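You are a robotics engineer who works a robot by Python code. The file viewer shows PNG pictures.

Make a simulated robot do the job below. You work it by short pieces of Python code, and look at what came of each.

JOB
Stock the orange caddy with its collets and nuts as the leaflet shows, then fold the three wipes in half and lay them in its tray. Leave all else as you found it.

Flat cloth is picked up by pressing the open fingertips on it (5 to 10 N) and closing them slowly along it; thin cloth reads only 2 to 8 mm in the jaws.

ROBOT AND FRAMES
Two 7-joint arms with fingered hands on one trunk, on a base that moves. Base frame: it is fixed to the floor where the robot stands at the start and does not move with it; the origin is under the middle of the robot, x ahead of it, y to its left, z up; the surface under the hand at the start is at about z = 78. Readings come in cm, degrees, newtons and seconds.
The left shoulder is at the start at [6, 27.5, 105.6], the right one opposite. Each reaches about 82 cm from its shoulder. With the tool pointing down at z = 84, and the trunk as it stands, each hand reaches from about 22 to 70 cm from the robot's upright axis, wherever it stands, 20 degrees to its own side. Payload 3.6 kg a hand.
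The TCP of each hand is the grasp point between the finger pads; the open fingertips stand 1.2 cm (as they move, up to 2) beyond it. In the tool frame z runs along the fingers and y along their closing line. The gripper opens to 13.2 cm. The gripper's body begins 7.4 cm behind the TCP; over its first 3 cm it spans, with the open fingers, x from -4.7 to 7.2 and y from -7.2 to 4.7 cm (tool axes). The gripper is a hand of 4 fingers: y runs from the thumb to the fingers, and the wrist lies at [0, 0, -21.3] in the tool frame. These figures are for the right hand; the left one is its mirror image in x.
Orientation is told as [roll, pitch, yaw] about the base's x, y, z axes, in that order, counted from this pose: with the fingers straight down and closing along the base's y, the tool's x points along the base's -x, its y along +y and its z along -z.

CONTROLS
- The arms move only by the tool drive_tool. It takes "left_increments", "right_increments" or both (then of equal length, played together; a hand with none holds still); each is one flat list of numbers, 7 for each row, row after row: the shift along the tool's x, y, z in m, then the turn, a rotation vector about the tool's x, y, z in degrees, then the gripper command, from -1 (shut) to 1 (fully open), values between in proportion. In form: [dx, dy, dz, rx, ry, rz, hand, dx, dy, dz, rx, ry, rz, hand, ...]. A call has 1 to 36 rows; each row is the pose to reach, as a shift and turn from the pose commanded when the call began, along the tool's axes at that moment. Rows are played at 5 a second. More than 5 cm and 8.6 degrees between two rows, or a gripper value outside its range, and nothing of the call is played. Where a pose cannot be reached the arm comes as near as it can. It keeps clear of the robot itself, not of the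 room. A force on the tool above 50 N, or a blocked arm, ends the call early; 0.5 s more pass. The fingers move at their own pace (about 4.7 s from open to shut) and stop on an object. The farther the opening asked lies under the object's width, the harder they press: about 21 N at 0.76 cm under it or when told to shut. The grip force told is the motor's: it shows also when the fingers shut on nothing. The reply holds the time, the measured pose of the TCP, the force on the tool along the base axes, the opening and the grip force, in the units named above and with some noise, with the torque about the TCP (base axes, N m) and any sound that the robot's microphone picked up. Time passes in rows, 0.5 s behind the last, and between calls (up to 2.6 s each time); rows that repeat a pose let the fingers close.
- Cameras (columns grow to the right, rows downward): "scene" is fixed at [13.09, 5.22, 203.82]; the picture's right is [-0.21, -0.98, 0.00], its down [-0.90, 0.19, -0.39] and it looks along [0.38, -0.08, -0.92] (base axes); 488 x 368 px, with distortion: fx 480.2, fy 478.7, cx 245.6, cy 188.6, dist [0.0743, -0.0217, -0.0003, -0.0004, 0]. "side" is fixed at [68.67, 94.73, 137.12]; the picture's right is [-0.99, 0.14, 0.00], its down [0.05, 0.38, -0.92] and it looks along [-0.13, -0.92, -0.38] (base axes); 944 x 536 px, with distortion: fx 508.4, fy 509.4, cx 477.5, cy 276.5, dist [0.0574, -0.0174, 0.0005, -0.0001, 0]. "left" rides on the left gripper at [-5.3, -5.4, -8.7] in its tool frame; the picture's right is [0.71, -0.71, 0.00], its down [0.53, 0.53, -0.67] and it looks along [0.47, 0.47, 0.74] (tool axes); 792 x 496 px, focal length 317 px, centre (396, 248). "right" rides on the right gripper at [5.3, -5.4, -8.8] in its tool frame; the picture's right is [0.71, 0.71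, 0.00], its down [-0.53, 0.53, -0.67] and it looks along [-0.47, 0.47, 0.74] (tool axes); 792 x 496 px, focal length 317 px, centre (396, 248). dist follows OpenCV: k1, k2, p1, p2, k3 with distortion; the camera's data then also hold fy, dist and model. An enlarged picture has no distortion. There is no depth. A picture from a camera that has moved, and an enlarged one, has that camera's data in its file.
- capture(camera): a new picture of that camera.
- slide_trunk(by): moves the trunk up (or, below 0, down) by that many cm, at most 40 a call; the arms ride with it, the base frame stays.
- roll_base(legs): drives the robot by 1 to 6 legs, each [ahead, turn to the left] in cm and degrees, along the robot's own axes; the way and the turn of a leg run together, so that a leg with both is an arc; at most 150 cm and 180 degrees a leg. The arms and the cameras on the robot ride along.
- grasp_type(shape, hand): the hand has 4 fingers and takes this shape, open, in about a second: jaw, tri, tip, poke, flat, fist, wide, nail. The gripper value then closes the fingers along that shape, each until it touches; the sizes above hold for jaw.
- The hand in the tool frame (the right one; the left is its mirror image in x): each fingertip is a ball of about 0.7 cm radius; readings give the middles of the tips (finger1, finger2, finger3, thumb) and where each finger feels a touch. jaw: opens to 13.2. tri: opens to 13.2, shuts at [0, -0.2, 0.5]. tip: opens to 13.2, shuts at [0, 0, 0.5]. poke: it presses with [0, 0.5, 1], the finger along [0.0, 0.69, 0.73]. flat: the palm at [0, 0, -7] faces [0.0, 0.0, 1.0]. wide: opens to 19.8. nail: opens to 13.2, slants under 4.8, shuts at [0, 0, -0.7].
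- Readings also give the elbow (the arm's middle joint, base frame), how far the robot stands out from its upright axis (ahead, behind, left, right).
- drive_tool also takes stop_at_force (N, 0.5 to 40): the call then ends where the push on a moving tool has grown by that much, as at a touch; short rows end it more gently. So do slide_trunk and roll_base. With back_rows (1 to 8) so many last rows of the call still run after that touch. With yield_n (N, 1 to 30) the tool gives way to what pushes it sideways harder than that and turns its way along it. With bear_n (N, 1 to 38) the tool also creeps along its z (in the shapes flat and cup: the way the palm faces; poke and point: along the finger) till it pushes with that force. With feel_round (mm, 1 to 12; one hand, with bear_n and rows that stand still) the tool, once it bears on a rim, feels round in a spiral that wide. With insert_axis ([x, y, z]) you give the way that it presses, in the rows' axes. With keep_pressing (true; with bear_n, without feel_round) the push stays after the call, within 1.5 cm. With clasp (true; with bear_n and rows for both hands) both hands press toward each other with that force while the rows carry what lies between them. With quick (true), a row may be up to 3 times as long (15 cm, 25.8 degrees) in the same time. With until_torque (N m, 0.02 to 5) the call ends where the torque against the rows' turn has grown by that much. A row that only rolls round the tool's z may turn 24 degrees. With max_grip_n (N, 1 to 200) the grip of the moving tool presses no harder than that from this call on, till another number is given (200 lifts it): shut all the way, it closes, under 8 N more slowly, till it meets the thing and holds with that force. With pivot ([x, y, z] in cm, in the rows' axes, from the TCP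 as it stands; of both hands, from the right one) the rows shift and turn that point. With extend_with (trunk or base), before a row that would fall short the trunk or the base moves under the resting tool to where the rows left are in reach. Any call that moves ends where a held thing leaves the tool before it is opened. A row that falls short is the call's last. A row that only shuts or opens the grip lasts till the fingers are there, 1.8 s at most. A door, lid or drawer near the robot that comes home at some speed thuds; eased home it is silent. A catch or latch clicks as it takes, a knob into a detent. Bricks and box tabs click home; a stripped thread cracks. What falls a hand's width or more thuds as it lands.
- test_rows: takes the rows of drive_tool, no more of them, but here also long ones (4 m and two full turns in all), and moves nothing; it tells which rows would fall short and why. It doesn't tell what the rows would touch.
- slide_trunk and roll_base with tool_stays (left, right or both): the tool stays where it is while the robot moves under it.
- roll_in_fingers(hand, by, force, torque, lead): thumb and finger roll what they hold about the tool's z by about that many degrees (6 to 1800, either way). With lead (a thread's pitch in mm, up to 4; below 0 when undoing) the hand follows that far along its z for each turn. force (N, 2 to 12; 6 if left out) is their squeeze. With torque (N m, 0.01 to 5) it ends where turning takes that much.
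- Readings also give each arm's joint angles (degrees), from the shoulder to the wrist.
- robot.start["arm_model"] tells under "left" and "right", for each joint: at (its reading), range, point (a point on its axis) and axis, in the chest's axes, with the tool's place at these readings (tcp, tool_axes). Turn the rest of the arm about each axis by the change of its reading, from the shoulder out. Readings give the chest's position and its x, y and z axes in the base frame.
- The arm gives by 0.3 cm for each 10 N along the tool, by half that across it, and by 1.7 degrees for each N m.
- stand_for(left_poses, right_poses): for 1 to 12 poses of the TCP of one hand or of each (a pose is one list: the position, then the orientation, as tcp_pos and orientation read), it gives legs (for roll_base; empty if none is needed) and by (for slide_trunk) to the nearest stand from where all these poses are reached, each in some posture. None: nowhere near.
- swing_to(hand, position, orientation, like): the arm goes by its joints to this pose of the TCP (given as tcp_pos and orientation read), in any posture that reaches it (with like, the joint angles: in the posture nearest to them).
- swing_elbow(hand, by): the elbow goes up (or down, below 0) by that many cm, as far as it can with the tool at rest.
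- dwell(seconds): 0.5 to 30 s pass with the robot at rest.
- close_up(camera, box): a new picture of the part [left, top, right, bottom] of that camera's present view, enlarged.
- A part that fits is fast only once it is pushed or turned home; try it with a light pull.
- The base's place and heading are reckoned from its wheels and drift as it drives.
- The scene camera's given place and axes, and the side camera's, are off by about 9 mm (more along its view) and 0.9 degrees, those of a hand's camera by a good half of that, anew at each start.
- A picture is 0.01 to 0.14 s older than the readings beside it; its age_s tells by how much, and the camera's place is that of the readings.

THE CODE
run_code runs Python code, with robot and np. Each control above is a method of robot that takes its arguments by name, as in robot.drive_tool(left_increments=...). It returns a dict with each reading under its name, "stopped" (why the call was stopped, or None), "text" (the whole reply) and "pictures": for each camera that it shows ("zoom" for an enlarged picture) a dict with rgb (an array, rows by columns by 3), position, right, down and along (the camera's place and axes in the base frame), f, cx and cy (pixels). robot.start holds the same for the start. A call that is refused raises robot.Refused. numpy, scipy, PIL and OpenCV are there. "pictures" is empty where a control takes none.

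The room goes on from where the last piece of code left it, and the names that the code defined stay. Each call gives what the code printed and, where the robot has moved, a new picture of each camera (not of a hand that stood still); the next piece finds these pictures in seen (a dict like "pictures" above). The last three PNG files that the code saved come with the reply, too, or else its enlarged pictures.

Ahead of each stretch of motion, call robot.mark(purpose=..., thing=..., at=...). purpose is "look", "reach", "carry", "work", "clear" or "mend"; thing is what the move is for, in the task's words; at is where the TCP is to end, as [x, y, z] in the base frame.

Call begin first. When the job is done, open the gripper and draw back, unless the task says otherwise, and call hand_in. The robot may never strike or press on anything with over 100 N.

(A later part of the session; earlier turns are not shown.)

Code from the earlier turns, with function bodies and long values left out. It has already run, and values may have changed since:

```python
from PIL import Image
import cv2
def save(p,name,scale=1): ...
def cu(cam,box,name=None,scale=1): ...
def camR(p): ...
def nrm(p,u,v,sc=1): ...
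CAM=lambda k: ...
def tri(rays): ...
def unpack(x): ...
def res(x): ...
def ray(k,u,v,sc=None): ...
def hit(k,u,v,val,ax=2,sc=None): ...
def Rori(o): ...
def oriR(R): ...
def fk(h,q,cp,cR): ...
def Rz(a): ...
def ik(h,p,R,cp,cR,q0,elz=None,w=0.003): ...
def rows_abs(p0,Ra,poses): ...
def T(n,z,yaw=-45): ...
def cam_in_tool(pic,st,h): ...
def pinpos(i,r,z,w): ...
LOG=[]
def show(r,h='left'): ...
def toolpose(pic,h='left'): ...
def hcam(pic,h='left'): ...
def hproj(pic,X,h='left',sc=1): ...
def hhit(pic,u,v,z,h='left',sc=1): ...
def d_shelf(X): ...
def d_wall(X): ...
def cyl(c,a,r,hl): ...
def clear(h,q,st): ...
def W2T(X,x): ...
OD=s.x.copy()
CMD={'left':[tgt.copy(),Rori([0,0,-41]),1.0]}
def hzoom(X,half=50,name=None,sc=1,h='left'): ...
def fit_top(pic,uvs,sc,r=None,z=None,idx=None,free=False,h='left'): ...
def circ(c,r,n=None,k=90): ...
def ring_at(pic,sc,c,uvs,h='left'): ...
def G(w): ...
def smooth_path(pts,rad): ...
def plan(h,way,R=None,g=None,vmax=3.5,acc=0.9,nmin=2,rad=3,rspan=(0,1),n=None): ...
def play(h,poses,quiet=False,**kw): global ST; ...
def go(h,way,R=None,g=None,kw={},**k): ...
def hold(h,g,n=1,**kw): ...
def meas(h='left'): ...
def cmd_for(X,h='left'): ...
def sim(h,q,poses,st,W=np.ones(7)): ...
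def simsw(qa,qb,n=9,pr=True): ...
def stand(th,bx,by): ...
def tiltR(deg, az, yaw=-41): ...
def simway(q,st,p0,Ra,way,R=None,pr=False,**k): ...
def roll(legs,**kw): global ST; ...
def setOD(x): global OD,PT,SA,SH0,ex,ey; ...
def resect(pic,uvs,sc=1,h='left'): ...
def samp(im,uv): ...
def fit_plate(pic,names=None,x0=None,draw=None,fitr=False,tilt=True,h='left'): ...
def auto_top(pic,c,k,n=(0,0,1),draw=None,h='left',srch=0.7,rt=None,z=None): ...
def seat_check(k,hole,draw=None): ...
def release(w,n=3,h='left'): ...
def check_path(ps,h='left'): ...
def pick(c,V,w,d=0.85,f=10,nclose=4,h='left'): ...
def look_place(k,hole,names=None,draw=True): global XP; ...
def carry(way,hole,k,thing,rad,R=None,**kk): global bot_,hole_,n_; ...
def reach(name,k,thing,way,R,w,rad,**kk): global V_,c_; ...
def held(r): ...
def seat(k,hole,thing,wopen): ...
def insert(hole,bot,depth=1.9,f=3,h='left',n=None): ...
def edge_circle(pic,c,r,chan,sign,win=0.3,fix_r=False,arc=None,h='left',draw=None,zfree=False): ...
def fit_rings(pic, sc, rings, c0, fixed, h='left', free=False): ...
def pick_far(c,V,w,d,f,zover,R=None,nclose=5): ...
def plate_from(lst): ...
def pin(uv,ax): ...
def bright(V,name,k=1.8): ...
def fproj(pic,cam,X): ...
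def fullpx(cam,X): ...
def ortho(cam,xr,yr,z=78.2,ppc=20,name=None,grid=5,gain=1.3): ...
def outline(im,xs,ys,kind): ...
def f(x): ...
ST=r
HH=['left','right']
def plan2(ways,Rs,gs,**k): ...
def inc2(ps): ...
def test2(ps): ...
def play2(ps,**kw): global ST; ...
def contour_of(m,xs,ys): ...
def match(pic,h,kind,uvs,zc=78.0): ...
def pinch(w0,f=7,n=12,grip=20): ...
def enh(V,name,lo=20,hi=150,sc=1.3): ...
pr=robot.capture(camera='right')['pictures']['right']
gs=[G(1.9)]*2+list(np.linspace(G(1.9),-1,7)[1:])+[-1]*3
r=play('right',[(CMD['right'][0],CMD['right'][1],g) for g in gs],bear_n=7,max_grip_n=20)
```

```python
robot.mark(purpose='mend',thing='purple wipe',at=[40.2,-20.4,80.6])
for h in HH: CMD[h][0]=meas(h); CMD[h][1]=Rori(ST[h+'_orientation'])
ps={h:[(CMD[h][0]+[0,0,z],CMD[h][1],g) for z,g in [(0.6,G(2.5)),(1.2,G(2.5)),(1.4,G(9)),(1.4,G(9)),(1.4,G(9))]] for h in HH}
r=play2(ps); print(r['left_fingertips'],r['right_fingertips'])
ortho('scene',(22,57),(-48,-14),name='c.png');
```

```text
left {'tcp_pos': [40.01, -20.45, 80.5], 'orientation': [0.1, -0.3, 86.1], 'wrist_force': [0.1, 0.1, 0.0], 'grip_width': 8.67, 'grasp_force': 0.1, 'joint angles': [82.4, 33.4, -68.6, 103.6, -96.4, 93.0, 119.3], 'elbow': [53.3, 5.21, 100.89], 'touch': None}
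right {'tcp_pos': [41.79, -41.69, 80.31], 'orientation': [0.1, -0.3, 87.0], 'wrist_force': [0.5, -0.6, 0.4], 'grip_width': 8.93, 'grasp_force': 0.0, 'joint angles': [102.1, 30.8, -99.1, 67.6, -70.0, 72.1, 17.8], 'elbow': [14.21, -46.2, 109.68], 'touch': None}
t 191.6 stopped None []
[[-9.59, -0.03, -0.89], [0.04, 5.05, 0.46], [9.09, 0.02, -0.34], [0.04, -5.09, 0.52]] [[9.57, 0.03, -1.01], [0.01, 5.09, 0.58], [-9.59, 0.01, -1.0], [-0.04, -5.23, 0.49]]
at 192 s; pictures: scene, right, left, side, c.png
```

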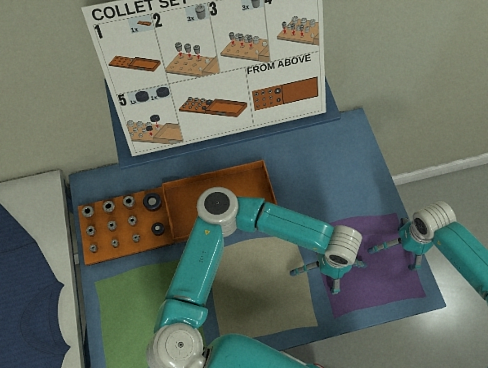

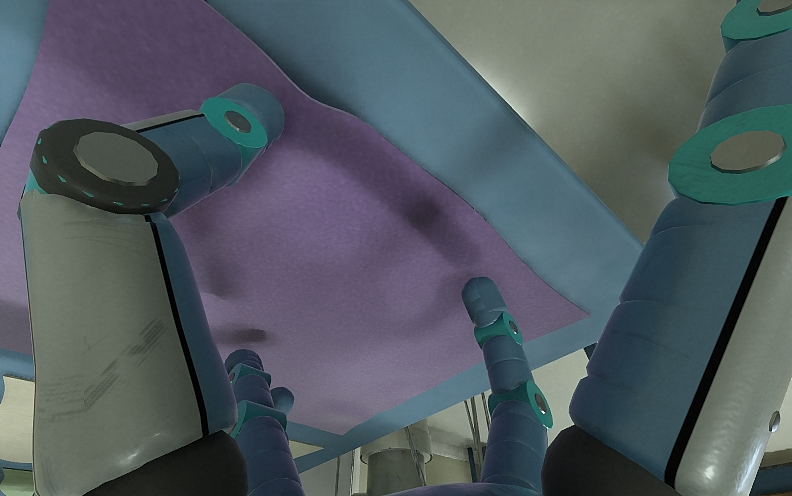

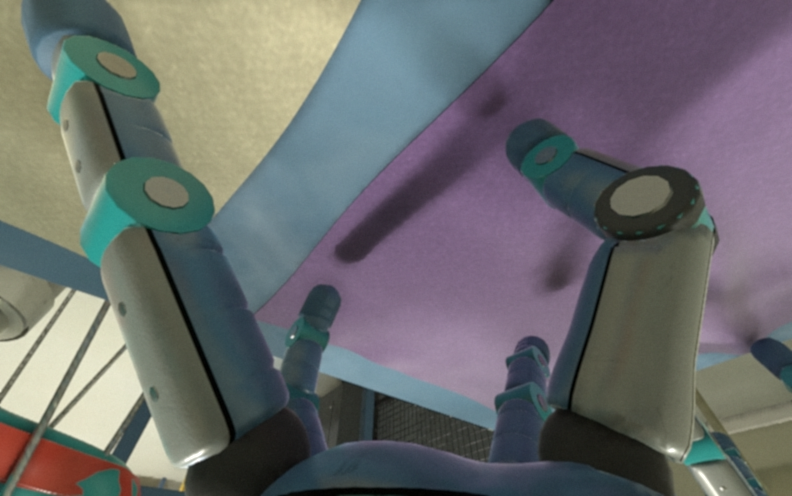

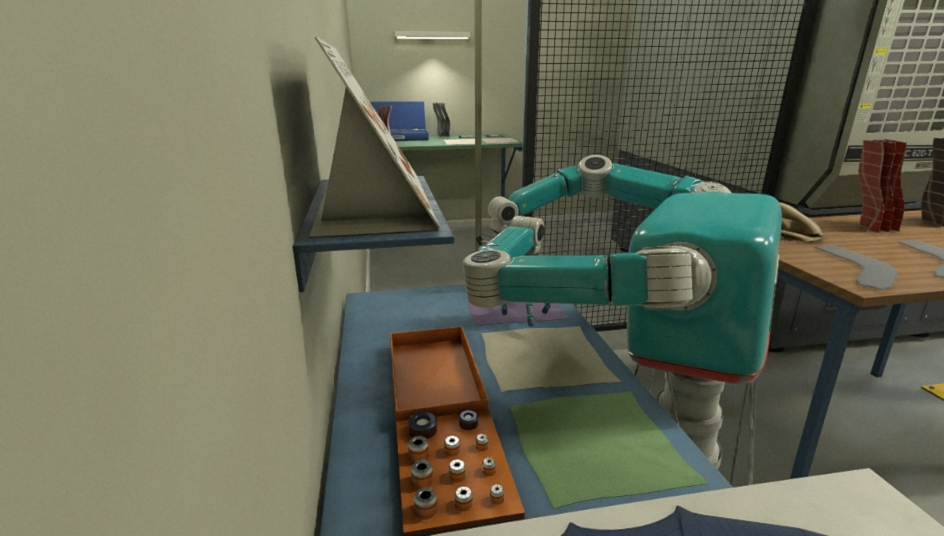

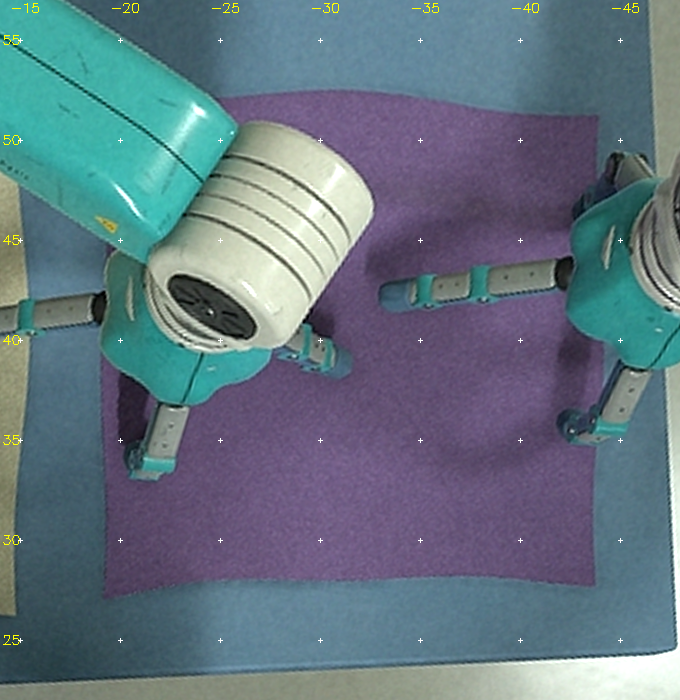

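```python
robot.mark(purpose='work',thing='purple wipe',at=[40.1,-20.4,79.1])
dl={'left':np.array([0.0,0,-1.25]),'right':np.array([-0.8,0.1,-0.95])}
ps={h:[(CMD[h][0]+dl[h]*np.array(u),CMD[h][1],G(9)) for u in [(0.6,0.6,0.3),(1,1,0.7),(1,1,1)]] for h in HH}
r=play2(ps)
r=pinch(9,f=7,n=26); print(r['left_fingertips'],r['right_fingertips'],r.get('left_mean force'),r.get('right_mean force'))
ortho('scene',(22,57),(-48,-14),name='c.png');
```

```text
left {'tcp_pos': [40.02, -20.42, 79.32], 'orientation': [0.1, -0.3, 86.1], 'wrist_force': [0.0, 0.0, 0.3], 'grip_width': 8.7, 'grasp_force': 0.0, 'joint angles': [81.4, 33.1, -69.5, 103.3, -97.7, 92.0, 119.1], 'elbow': [53.2, 5.28, 100.29], 'touch': None}
right {'tcp_pos': [40.97, -41.55, 79.43], 'orientation': [0.2, -0.3, 87.0], 'wrist_force': [0.8, -0.5, 2.4], 'grip_width': 8.89, 'grasp_force': 0.1, 'joint angles': [101.6, 31.8, -99.6, 70.4, -70.9, 70.7, 19.2], 'elbow': [13.8, -46.69, 109.62], 'touch': None}
t 192.5 stopped None []
left {'tcp_pos': [39.95, -20.5, 79.12], 'orientation': [0.1, -0.3, 86.1], 'wrist_force': [-0.1, 0.0, 0.2], 'grip_width': 3.33, 'grasp_force': 20.2, 'joint angles': [81.3, 32.8, -69.7, 103.0, -97.9, 91.9, 119.0], 'elbow': [53.19, 5.11, 100.1], 'touch': None}
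right {'tcp_pos': [41.16, -41.55, 79.39], 'orientation': [-0.9, -0.3, 87.0], 'wrist_force': [0.9, -0.8, 4.5], 'grip_width': 7.58, 'grasp_force': 0.0, 'joint angles': [101.5, 32.2, -99.5, 71.1, -71.6, 69.7, 19.8], 'elbow': [13.71, -46.9, 109.59], 'touch': None}
t 200.2 stopped stopped in row 14 (right hand): the held thing left the tool; the commanded pose is now the measured one ['stopped in row 14 (right hand): the held thing left the tool; the commanded pose is now the measured one']
[[-8.76, 0.01, -0.27], [-0.03, 0.5, -0.71], [8.9, 0.04, -0.41], [0.1, -1.02, -0.34]] [[9.45, 0.0, -0.73], [-0.04, 3.05, 0.44], [-9.55, 0.03, -0.87], [-0.03, -3.55, 0.45]] [0.52, 0.35, 6.61] [0.62, -0.67, 6.45]
at 200 s; pictures: scene, right, left, side, c.png
```

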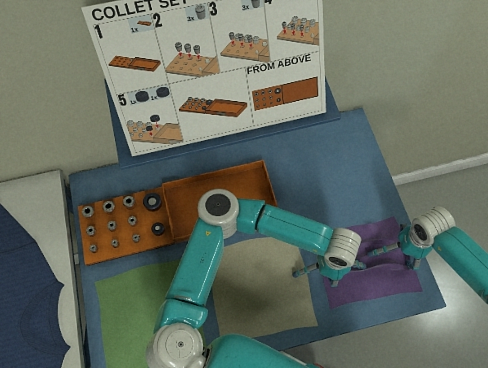

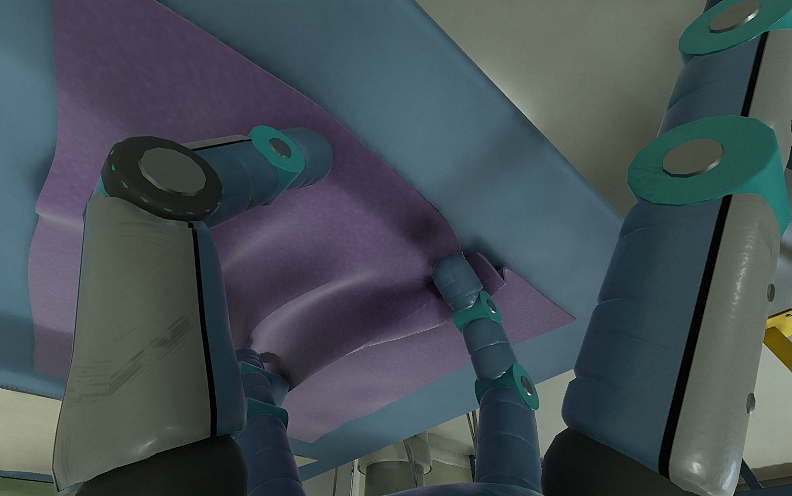

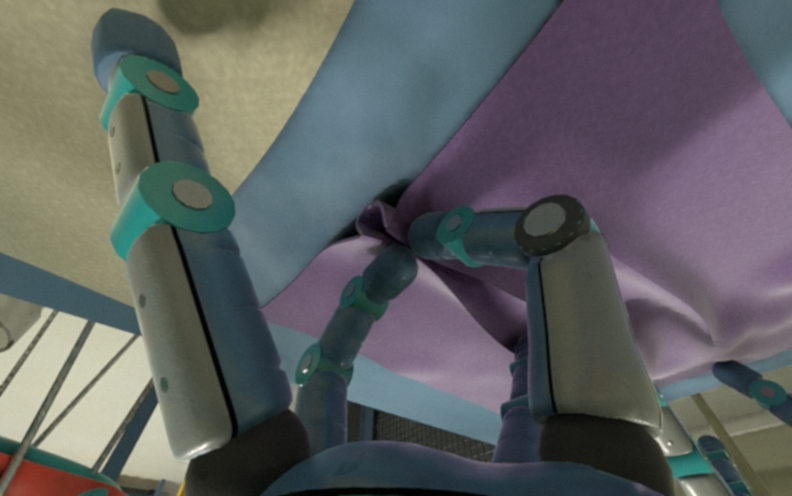

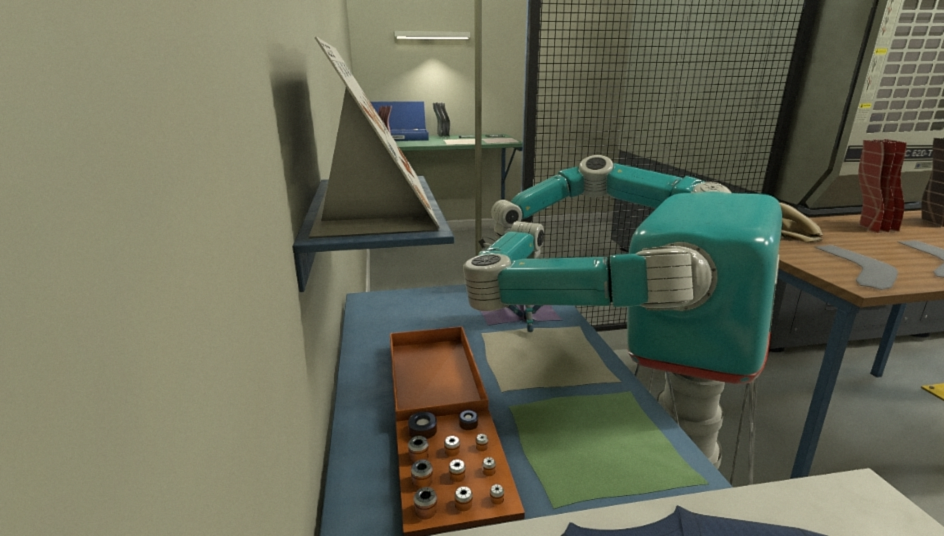

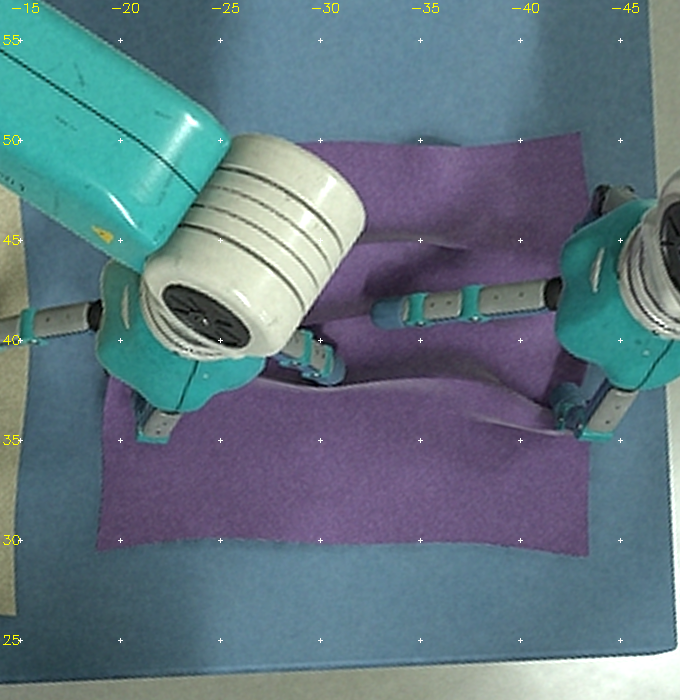

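```python
def close_on(h,f=7,step=0.4,grip=20,tries=6):
    for k in range(tries):
        w=ST[h+'_grip_width']; tp_=ST[h+'_fingertips']; n=max(2,int(np.ceil(w/step)))
        gs=list(np.linspace(G(w),-1,n+1)[1:])+[-1]*2
        r=play(h,[(CMD[h][0],CMD[h][1],g) for g in gs],quiet=True,bear_n=f,max_grip_n=grip)
        print(h,r['time_s'],r['stopped'] and r['stopped'][:50],r[h+'_tcp_pos'],r[h+'_wrist_force'],'w',r[h+'_grip_width'],r[h+'_grasp_force'],r[h+'_fingertips'][1],r[h+'_fingertips'][3])
        if not r['stopped']: break
    return r
CMD['left'][2]=-1
r=close_on('right',tries=3); print(r['left_grip_width'],r['left_grasp_force'],r['left_fingertips'])
ortho('scene',(22,57),(-48,-14),name='c.png');
```

```text
right 204.5 stopped in row 6 (right hand): the held thing left [41.2, -41.51, 79.31] [1.3, -0.2, 6.7] w 5.47 0.0 [0.0, 2.72, 0.29] [0.01, -3.52, 0.38]
right 211.7 None [41.28, -41.52, 79.13] [3.0, -1.0, 6.6] w 1.2 20.0 [0.01, 0.51, 0.03] [-0.05, -0.67, 0.09]
0.58 0.6 [[-9.07, -0.03, -0.57], [0.02, 0.73, 0.36], [9.43, -0.01, -0.69], [-0.05, -0.81, 0.45]]
at 212 s; pictures: scene, right, left, side, c.png
```

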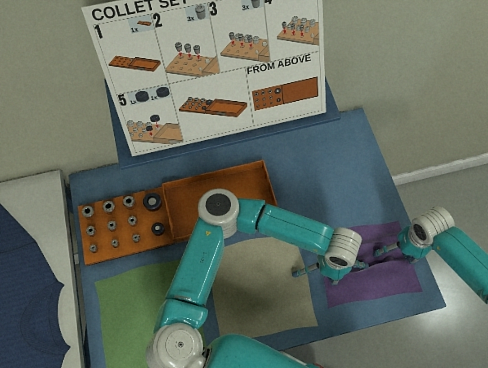

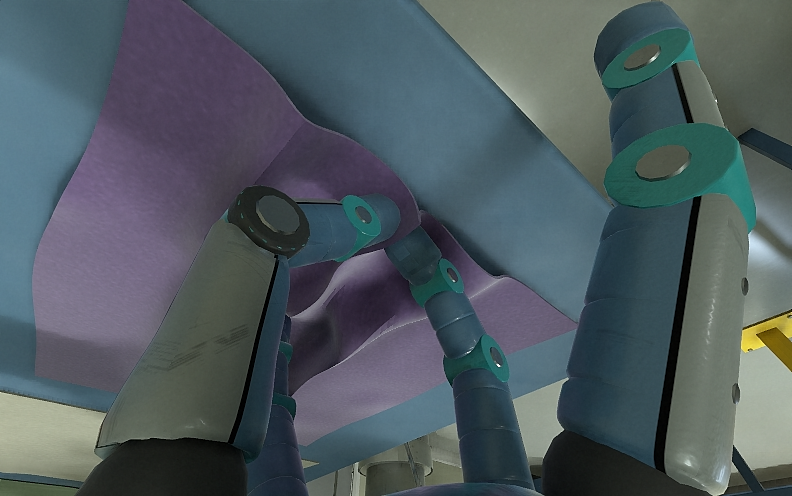

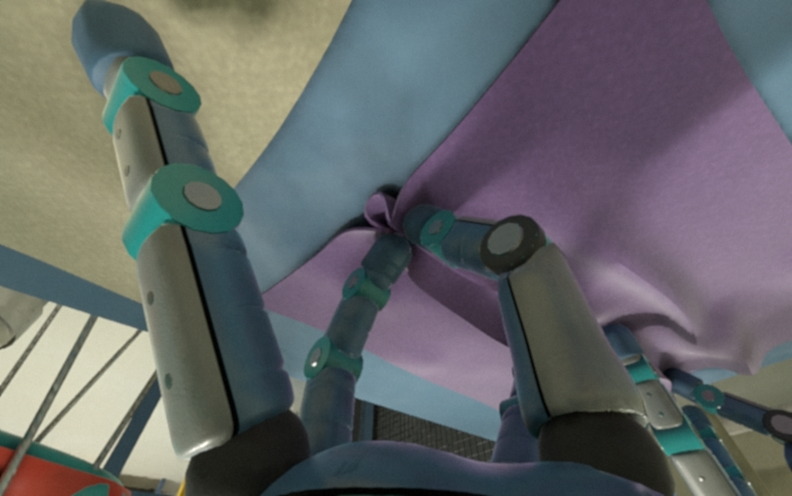

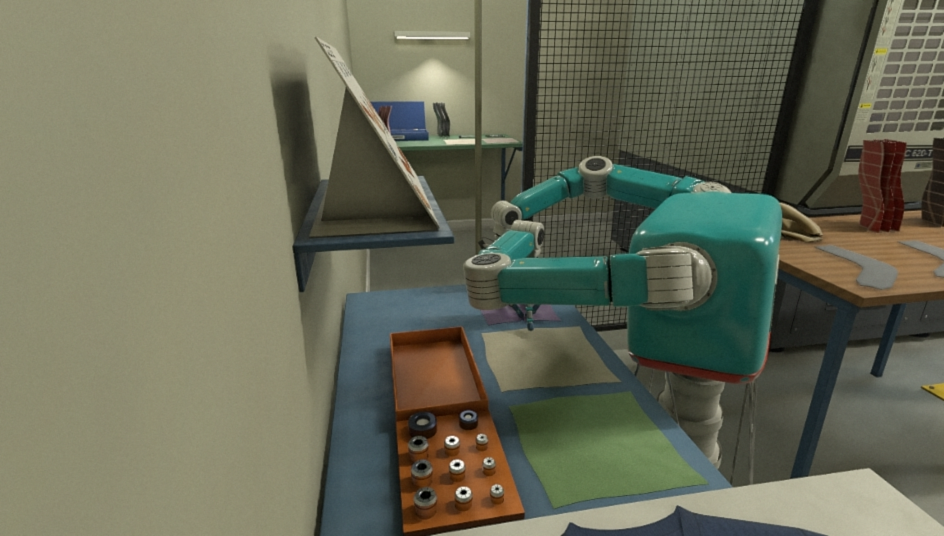

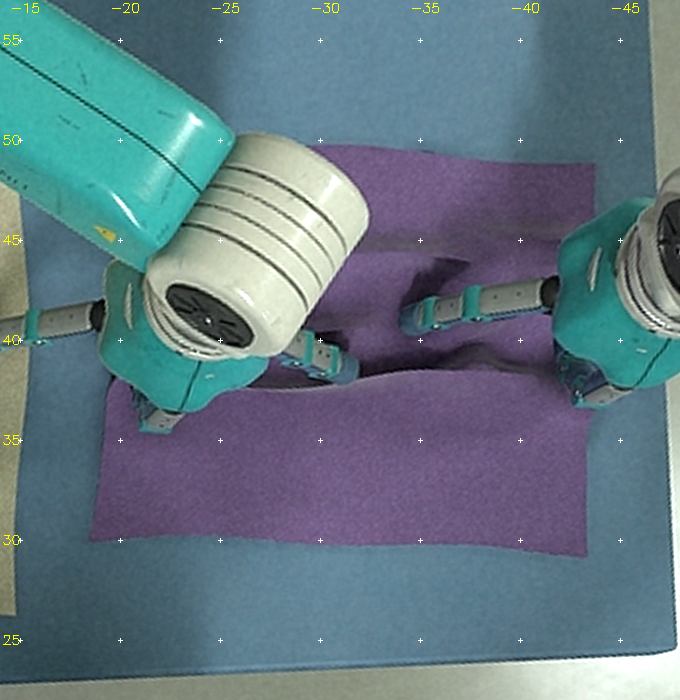

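```python
robot.mark(purpose='work',thing='purple wipe',at=[40.0,-20.5,83.2])
for h in HH: CMD[h][0]=meas(h); CMD[h][1]=Rori(ST[h+'_orientation'])
ps={h:[(CMD[h][0]+[0,0,z],CMD[h][1],-1) for z in [0,0.3,0.8,1.5,2.3,3.1,3.7,4.0]] for h in HH}
r=play2(ps,max_grip_n=20); print(r['left_fingertips'],r['right_fingertips'])
```

```text
left {'tcp_pos': [39.89, -20.59, 81.67], 'orientation': [0.1, -0.2, 86.1], 'wrist_force': [0.2, 0.2, 0.1], 'grip_width': 0.0, 'grasp_force': 2.0, 'joint angles': [83.5, 33.5, -67.8, 103.5, -95.2, 93.9, 119.5], 'elbow': [53.3, 5.01, 101.49], 'touch': None}
right {'tcp_pos': [41.16, -41.51, 81.07], 'orientation': [-0.6, -0.3, 87.1], 'wrist_force': [0.0, -0.8, 0.8], 'grip_width': 1.2, 'grasp_force': 19.7, 'joint angles': [102.8, 32.9, -98.6, 71.3, -70.8, 71.6, 19.6], 'elbow': [13.51, -46.9, 110.38], 'touch': None}
t 213.3 stopped stopped in row 6 (left hand): the held thing left the tool; the commanded pose is now the measured one ['stopped in row 6 (left hand): the held thing left the tool; the commanded pose is now the measured one']
[[-8.97, 0.0, -0.42], [0.01, 0.43, 0.54], [8.81, 0.0, -0.36], [-0.03, -0.54, 0.57]] [[7.63, -0.05, 0.37], [0.01, 0.51, 0.03], [-7.59, 0.04, 0.42], [-0.05, -0.67, 0.09]]
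at 213 s; pictures: scene, right, left, side
```

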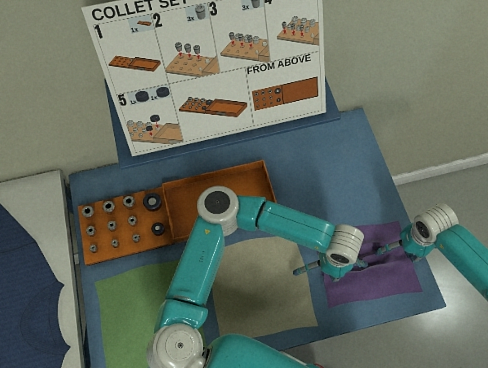

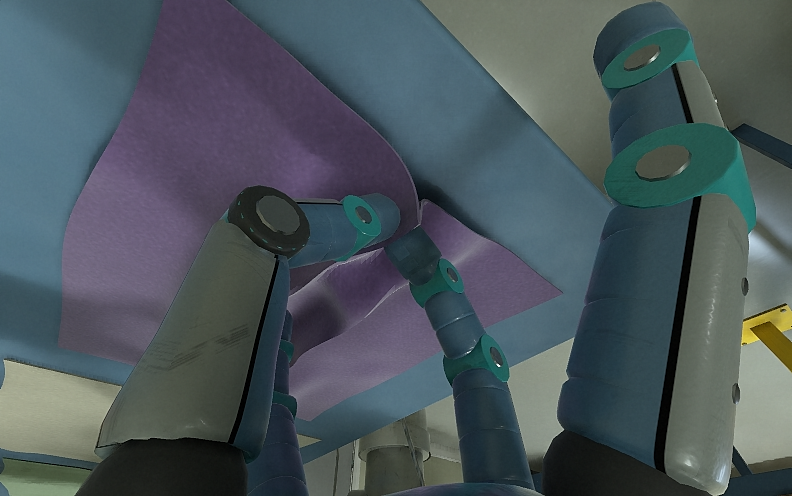

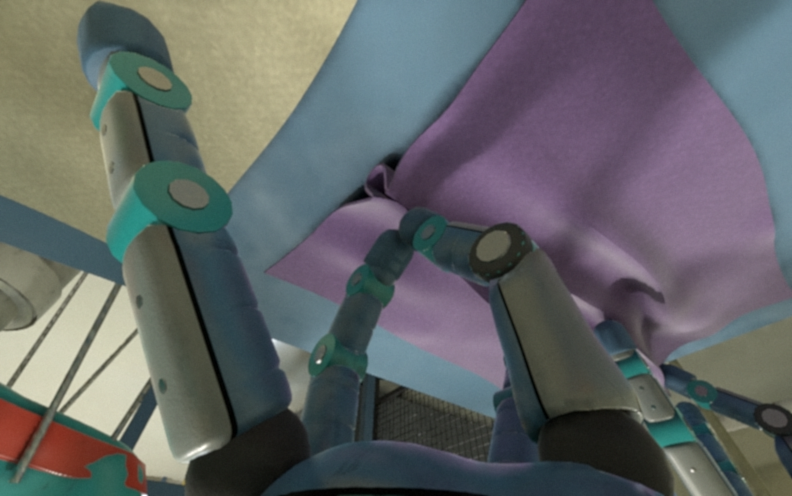

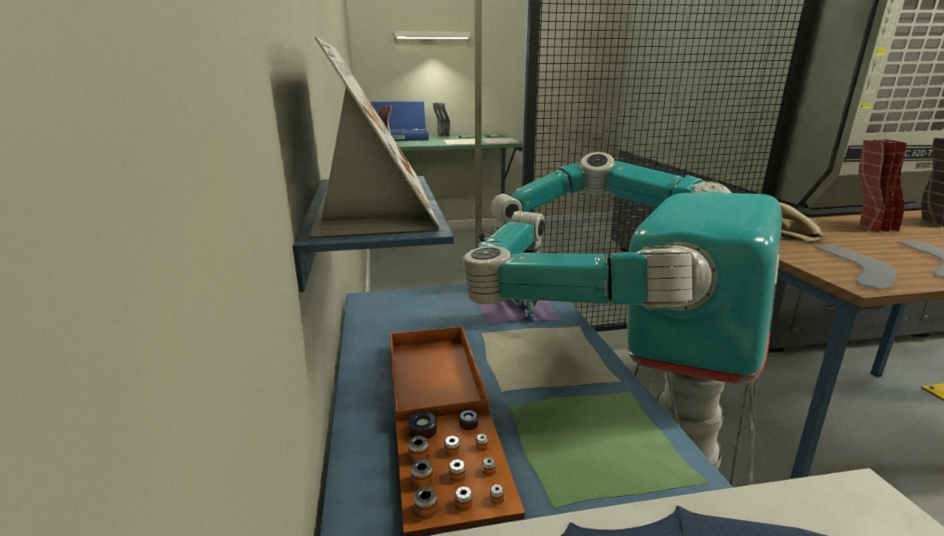

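```python
enh(cu('left',[280,110,520,290]),'a.png',10,190)
enh(cu('right',[280,130,560,330]),'b.png',10,150)
enh(cu('side',[465,285,575,335]),'c.png',10,170,1.1)
pl=robot.capture(camera='left')['pictures']['left']
for nm,uv,z in [('near corner',(265,273),78.0),('pleat foot near',(365,197),78.3),('pleat foot far',(402,160),78.3),('pleat top',(375,180),80),('far edge',(655,5),78.0),('far edge',(730,95),78),('left edge far',(527,3),78)]: print(nm,hhit(pl,*uv,z))
pr=robot.capture(camera='right')['pictures']['right']
for nm,uv,z in [('near corner',(563,294),78.0),('far edge',(165,3),78.0),('far L corner',(58,345),78),('near L corner',(310,422),78)]: print(nm,hhit(pr,*uv,z,'right'))
```

```text
near corner [ 30.9  -18.12  78.  ]
pleat foot near [ 38.7  -19.19  78.3 ]
pleat foot far [ 41.09 -19.25  78.3 ]
pleat top [ 40.46 -18.46  80.  ]
far edge [ 49.91 -21.77  78.  ]
far edge [ 50.66 -26.55  78.  ]
left edge far [ 47.35 -18.78  78.  ]
near corner [ 30.08 -42.63  78.  ]
far edge [ 49.85 -41.4   78.  ]
far L corner [ 49.48 -17.43  78.  ]
near L corner [ 30.01 -17.26  78.  ]
at 213 s; pictures: a.png, b.png, c.png
```

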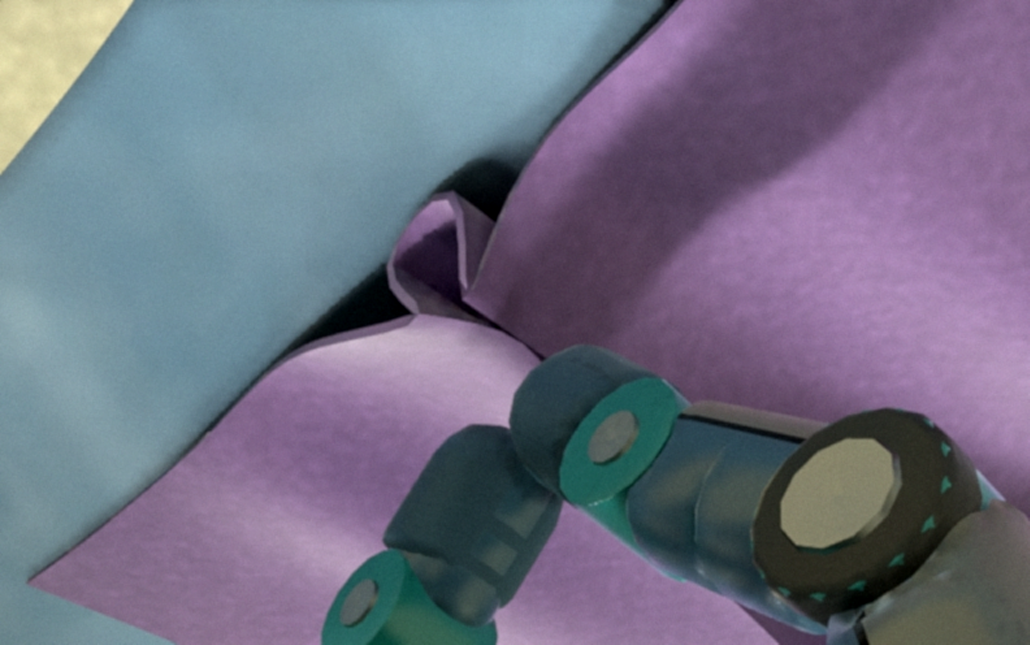

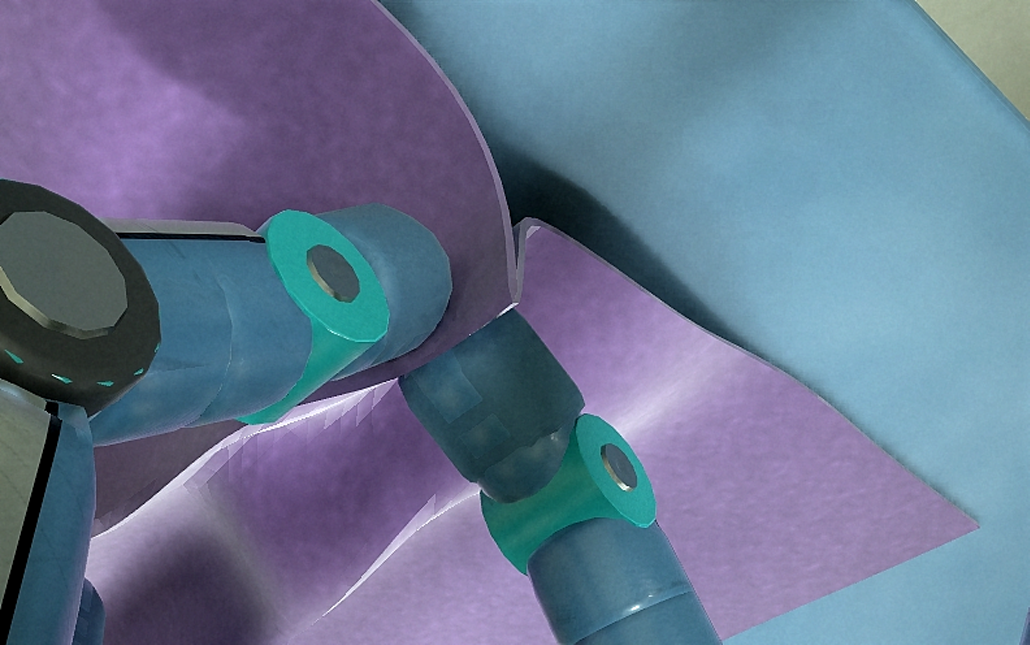

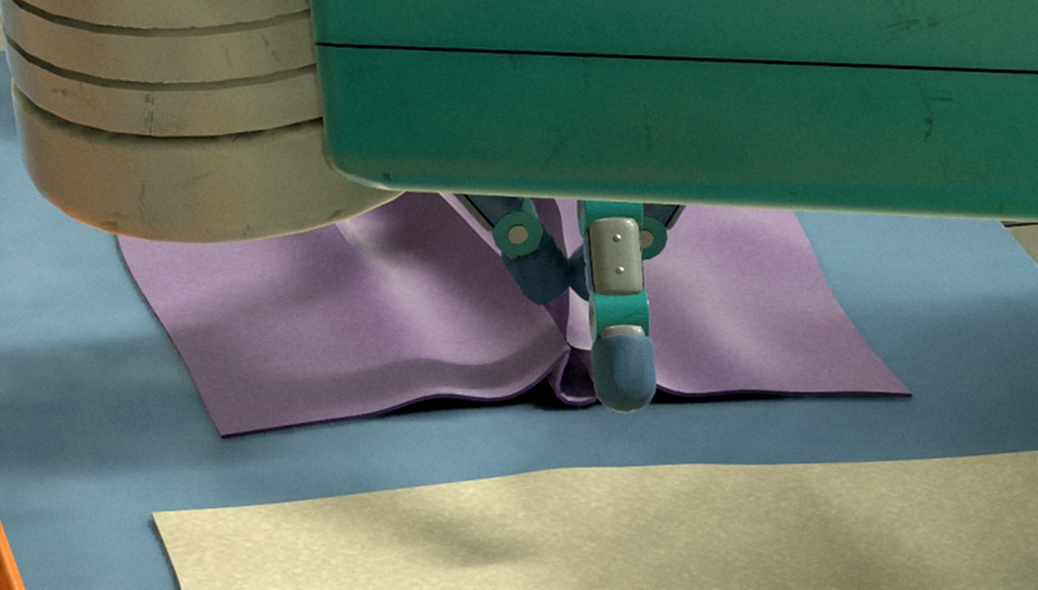

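```python
robot.mark(purpose='mend',thing='purple wipe',at=[40.2,-21.0,79.2])
for h in HH: CMD[h][0]=meas(h); CMD[h][1]=Rori(ST[h+'_orientation'])
pl_,pr_=CMD['left'][0],CMD['right'][0]
L_=[([0,0,0],4),([0.1,-0.1,0],7.4),([0.2,-0.3,0],7.4),([0.3,-0.4,0],7.4)]+[([0.3,-0.5,0],7.4)]*9+[([0.3,-0.5,-0.9],7.4),([0.3,-0.5,-1.8],7.4),([0.3,-0.5,-2.25],7.4)]
R_=[([0,0,-0.4],0),([0,0,-0.7],0),([0,0,-0.7],8),([0,0,-0.7],8),([-0.2,0.1,-0.5],8),([-0.5,0.2,-0.3],8),([-0.8,0.3,-0.1],8),([-1.1,0.4,0],8)]+[([-1.3,0.5,0],8)]*5+[([-1.3,0.5,-0.6],8),([-1.3,0.5,-1.2],8),([-1.3,0.5,-1.5],8)]
ps={'left':[(pl_+d_,CMD['left'][1],G(w)) for d_,w in L_],'right':[(pr_+d_,CMD['right'][1],G(w)) for d_,w in R_]}
r=play2(ps); print(r['left_fingertips'],r['right_fingertips'])
ortho('scene',(22,57),(-48,-14),name='c.png');
```

```text
left {'tcp_pos': [40.2, -21.13, 79.37], 'orientation': [0.1, -0.3, 86.1], 'wrist_force': [0.3, 0.1, 0.5], 'grip_width': 7.4, 'grasp_force': 0.1, 'joint angles': [81.8, 32.3, -69.5, 101.4, -97.6, 92.0, 118.1], 'elbow': [53.01, 4.8, 100.3], 'touch': None}
right {'tcp_pos': [39.87, -40.95, 79.57], 'orientation': [-0.5, -0.4, 87.0], 'wrist_force': [0.2, -0.1, 0.6], 'grip_width': 7.98, 'grasp_force': 0.1, 'joint angles': [101.9, 34.3, -99.4, 75.9, -72.4, 69.3, 22.5], 'elbow': [12.88, -47.61, 110.08], 'touch': None}
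t 217.1 stopped None []
[[-9.49, 0.06, -0.76], [-0.06, 4.25, 0.61], [9.18, -0.02, -0.59], [-0.03, -4.44, 0.47]] [[9.56, -0.01, -0.98], [0.0, 4.6, 0.49], [-9.63, -0.06, -0.95], [0.01, -4.69, 0.45]]
at 217 s; pictures: scene, right, left, side, c.png
```

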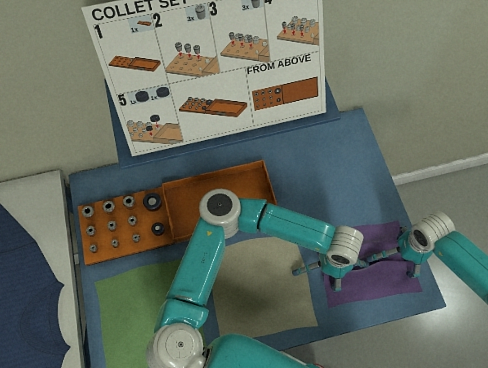

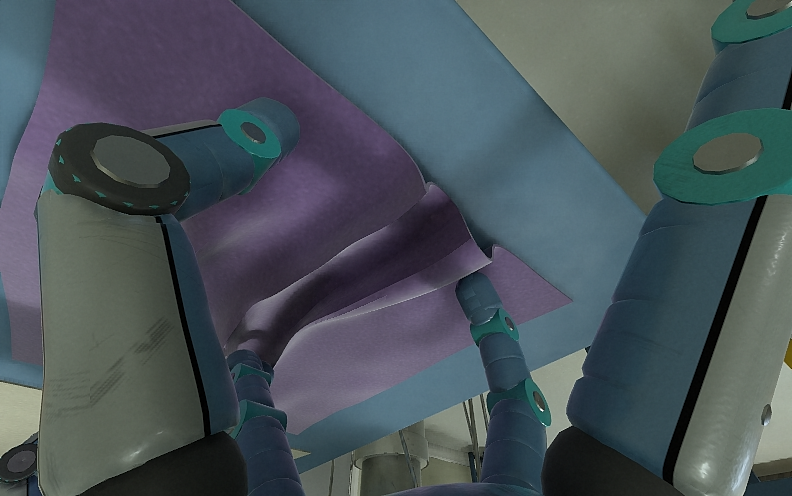

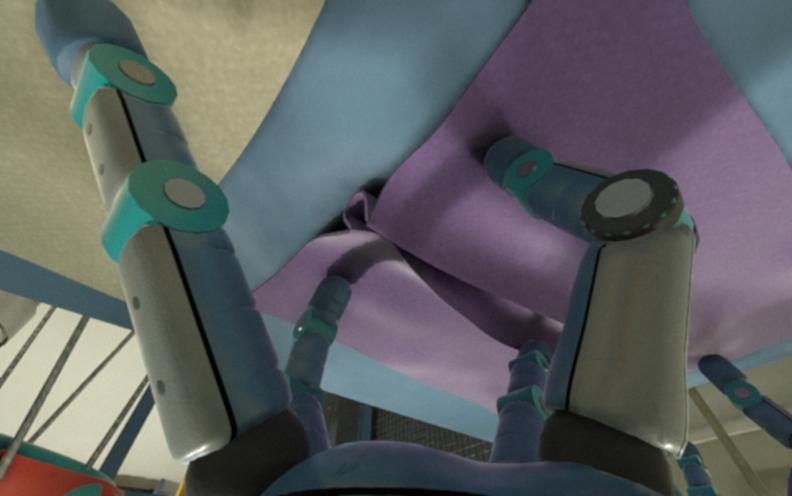

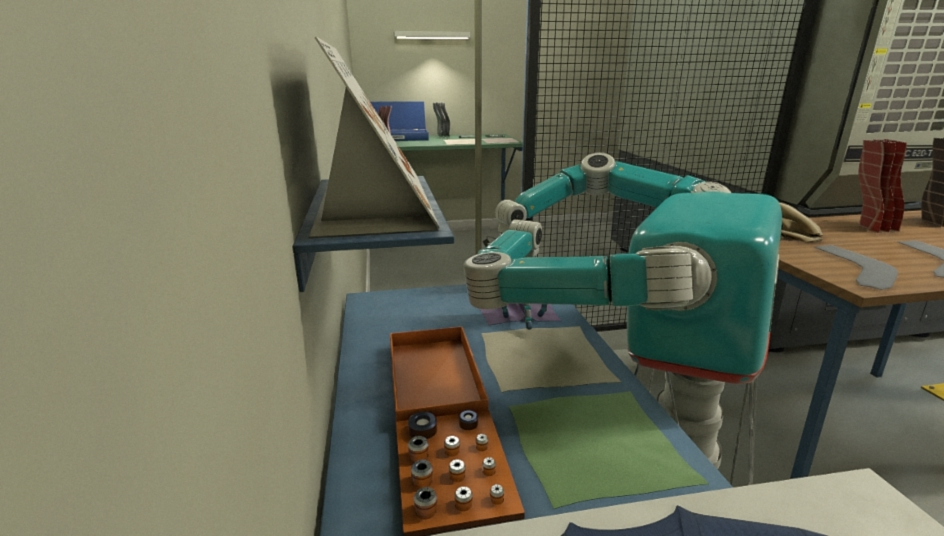

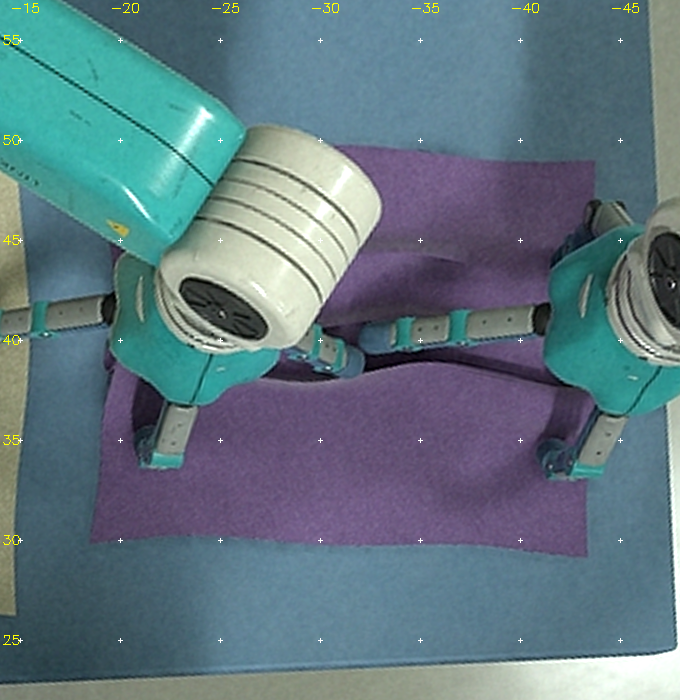

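```python
ps={h:[(CMD[h][0],CMD[h][1],G(w)) for w in [w0]*4+list(np.linspace(w0,13.2,14)[1:])+[13.2]] for h,w0 in [('left',7.4),('right',8.0)]}
r=play2(ps,bear_n=5); print(r['left_fingertips'],r['right_fingertips'],r.get('left_mean force'),r.get('right_mean force'))
ortho('scene',(22,57),(-48,-14),name='c.png');
```

```text
left {'tcp_pos': [40.14, -21.11, 79.12], 'orientation': [-0.4, -0.2, 86.1], 'wrist_force': [-1.9, 1.0, 6.2], 'grip_width': 13.2, 'grasp_force': 0.2, 'joint angles': [81.7, 32.1, -69.9, 101.6, -98.3, 91.9, 118.6], 'elbow': [53.01, 4.67, 100.2], 'touch': None}
right {'tcp_pos': [39.83, -40.95, 79.32], 'orientation': [-0.7, -0.3, 87.0], 'wrist_force': [-0.2, -0.1, 5.4], 'grip_width': 13.2, 'grasp_force': 0.1, 'joint angles': [101.5, 34.2, -99.4, 75.9, -72.7, 69.0, 22.5], 'elbow': [12.89, -47.6, 109.91], 'touch': None}
t 222.2 stopped None []
[[-9.49, 0.06, -0.76], [-0.02, 7.43, 0.5], [9.18, -0.02, -0.59], [-0.01, -7.13, 0.64]] [[9.56, -0.01, -0.98], [0.04, 7.49, 0.52], [-9.63, -0.06, -0.95], [0.0, -7.29, 0.63]] [-0.47, 0.58, 4.7] [1.08, -0.57, 4.64]
at 222 s; pictures: scene, right, left, side, c.png
```

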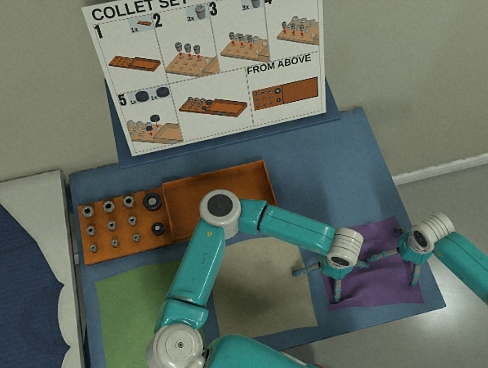

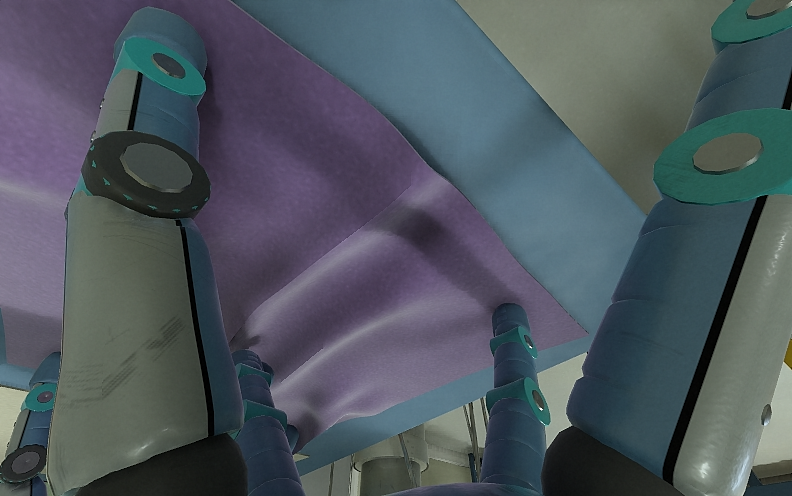

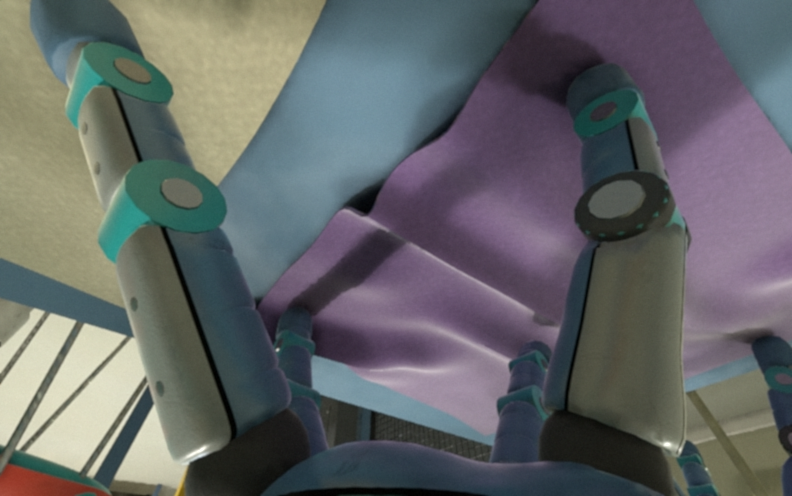

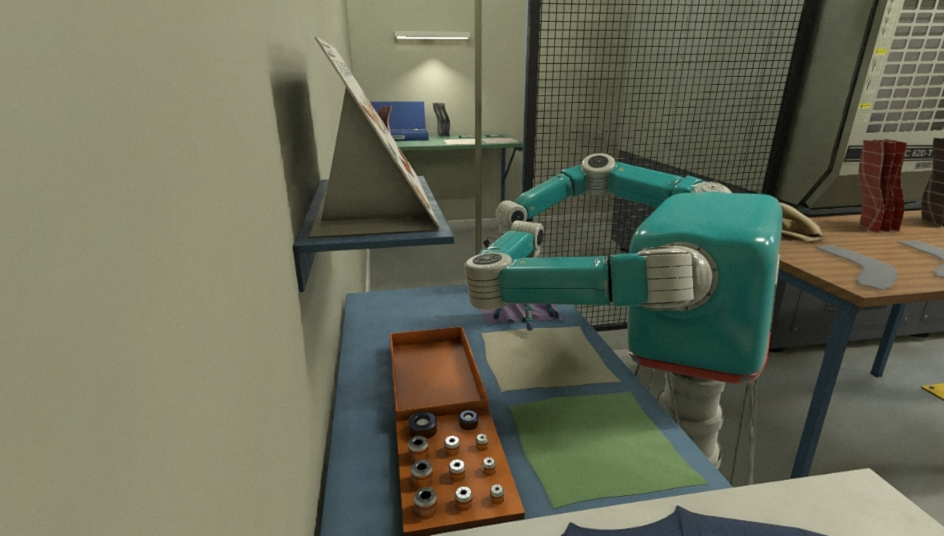

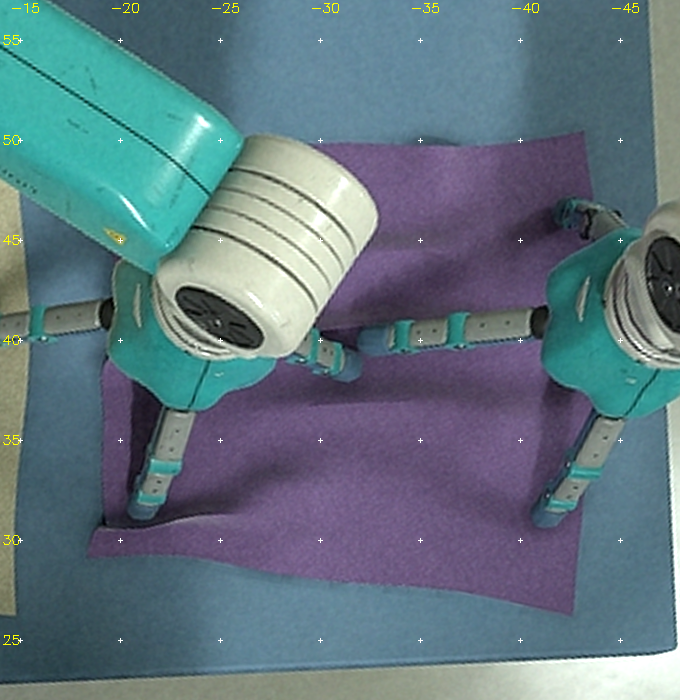

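```python
pl=seen['left'];pr=seen['right']
for nm,uv,z in [('far edge',(695,3),77.9),('far edge',(740,80),77.9),('far edge',(790,150),77.9),('left edge',(537,3),77.9),('left edge',(470,100),77.9),('left edge',(300,255),77.9)]: print(nm,hhit(pl,*uv,z))
for nm,uv in [('right edge',(230,0)),('right edge',(330,70)),('near corner',(588,333))]: print(nm,hhit(pr,*uv,78.0,'right'))
for h in HH: print(h,'thumb',meas(h)+Rori(ST[h+'_orientation'])@np.array(ST[h+'_fingertips'][3]))
print(W2T([50.4,-43.1,78.2],OD))
enh(cu('side',[465,285,575,335]),'c.png',10,170,1.1)
```

```text
far edge [ 49.91 -21.71  77.9 ]
far edge [ 50.16 -24.61  77.9 ]
far edge [ 50.66 -28.33  77.9 ]
left edge [ 47.33 -18.77  77.9 ]
left edge [ 44.77 -19.28  77.9 ]
left edge [ 36.03 -18.66  77.9 ]
right edge [ 46.7 -42.8  78. ]
right edge [ 44.15 -43.17  78.  ]
near corner [ 27.4  -42.08  78.  ]
left thumb [ 47.26 -21.58  78.53]
right thumb [ 47.12 -41.33  78.78]
[[ 51.16 -42.03  78.02]]
at 222 s; pictures: c.png
```

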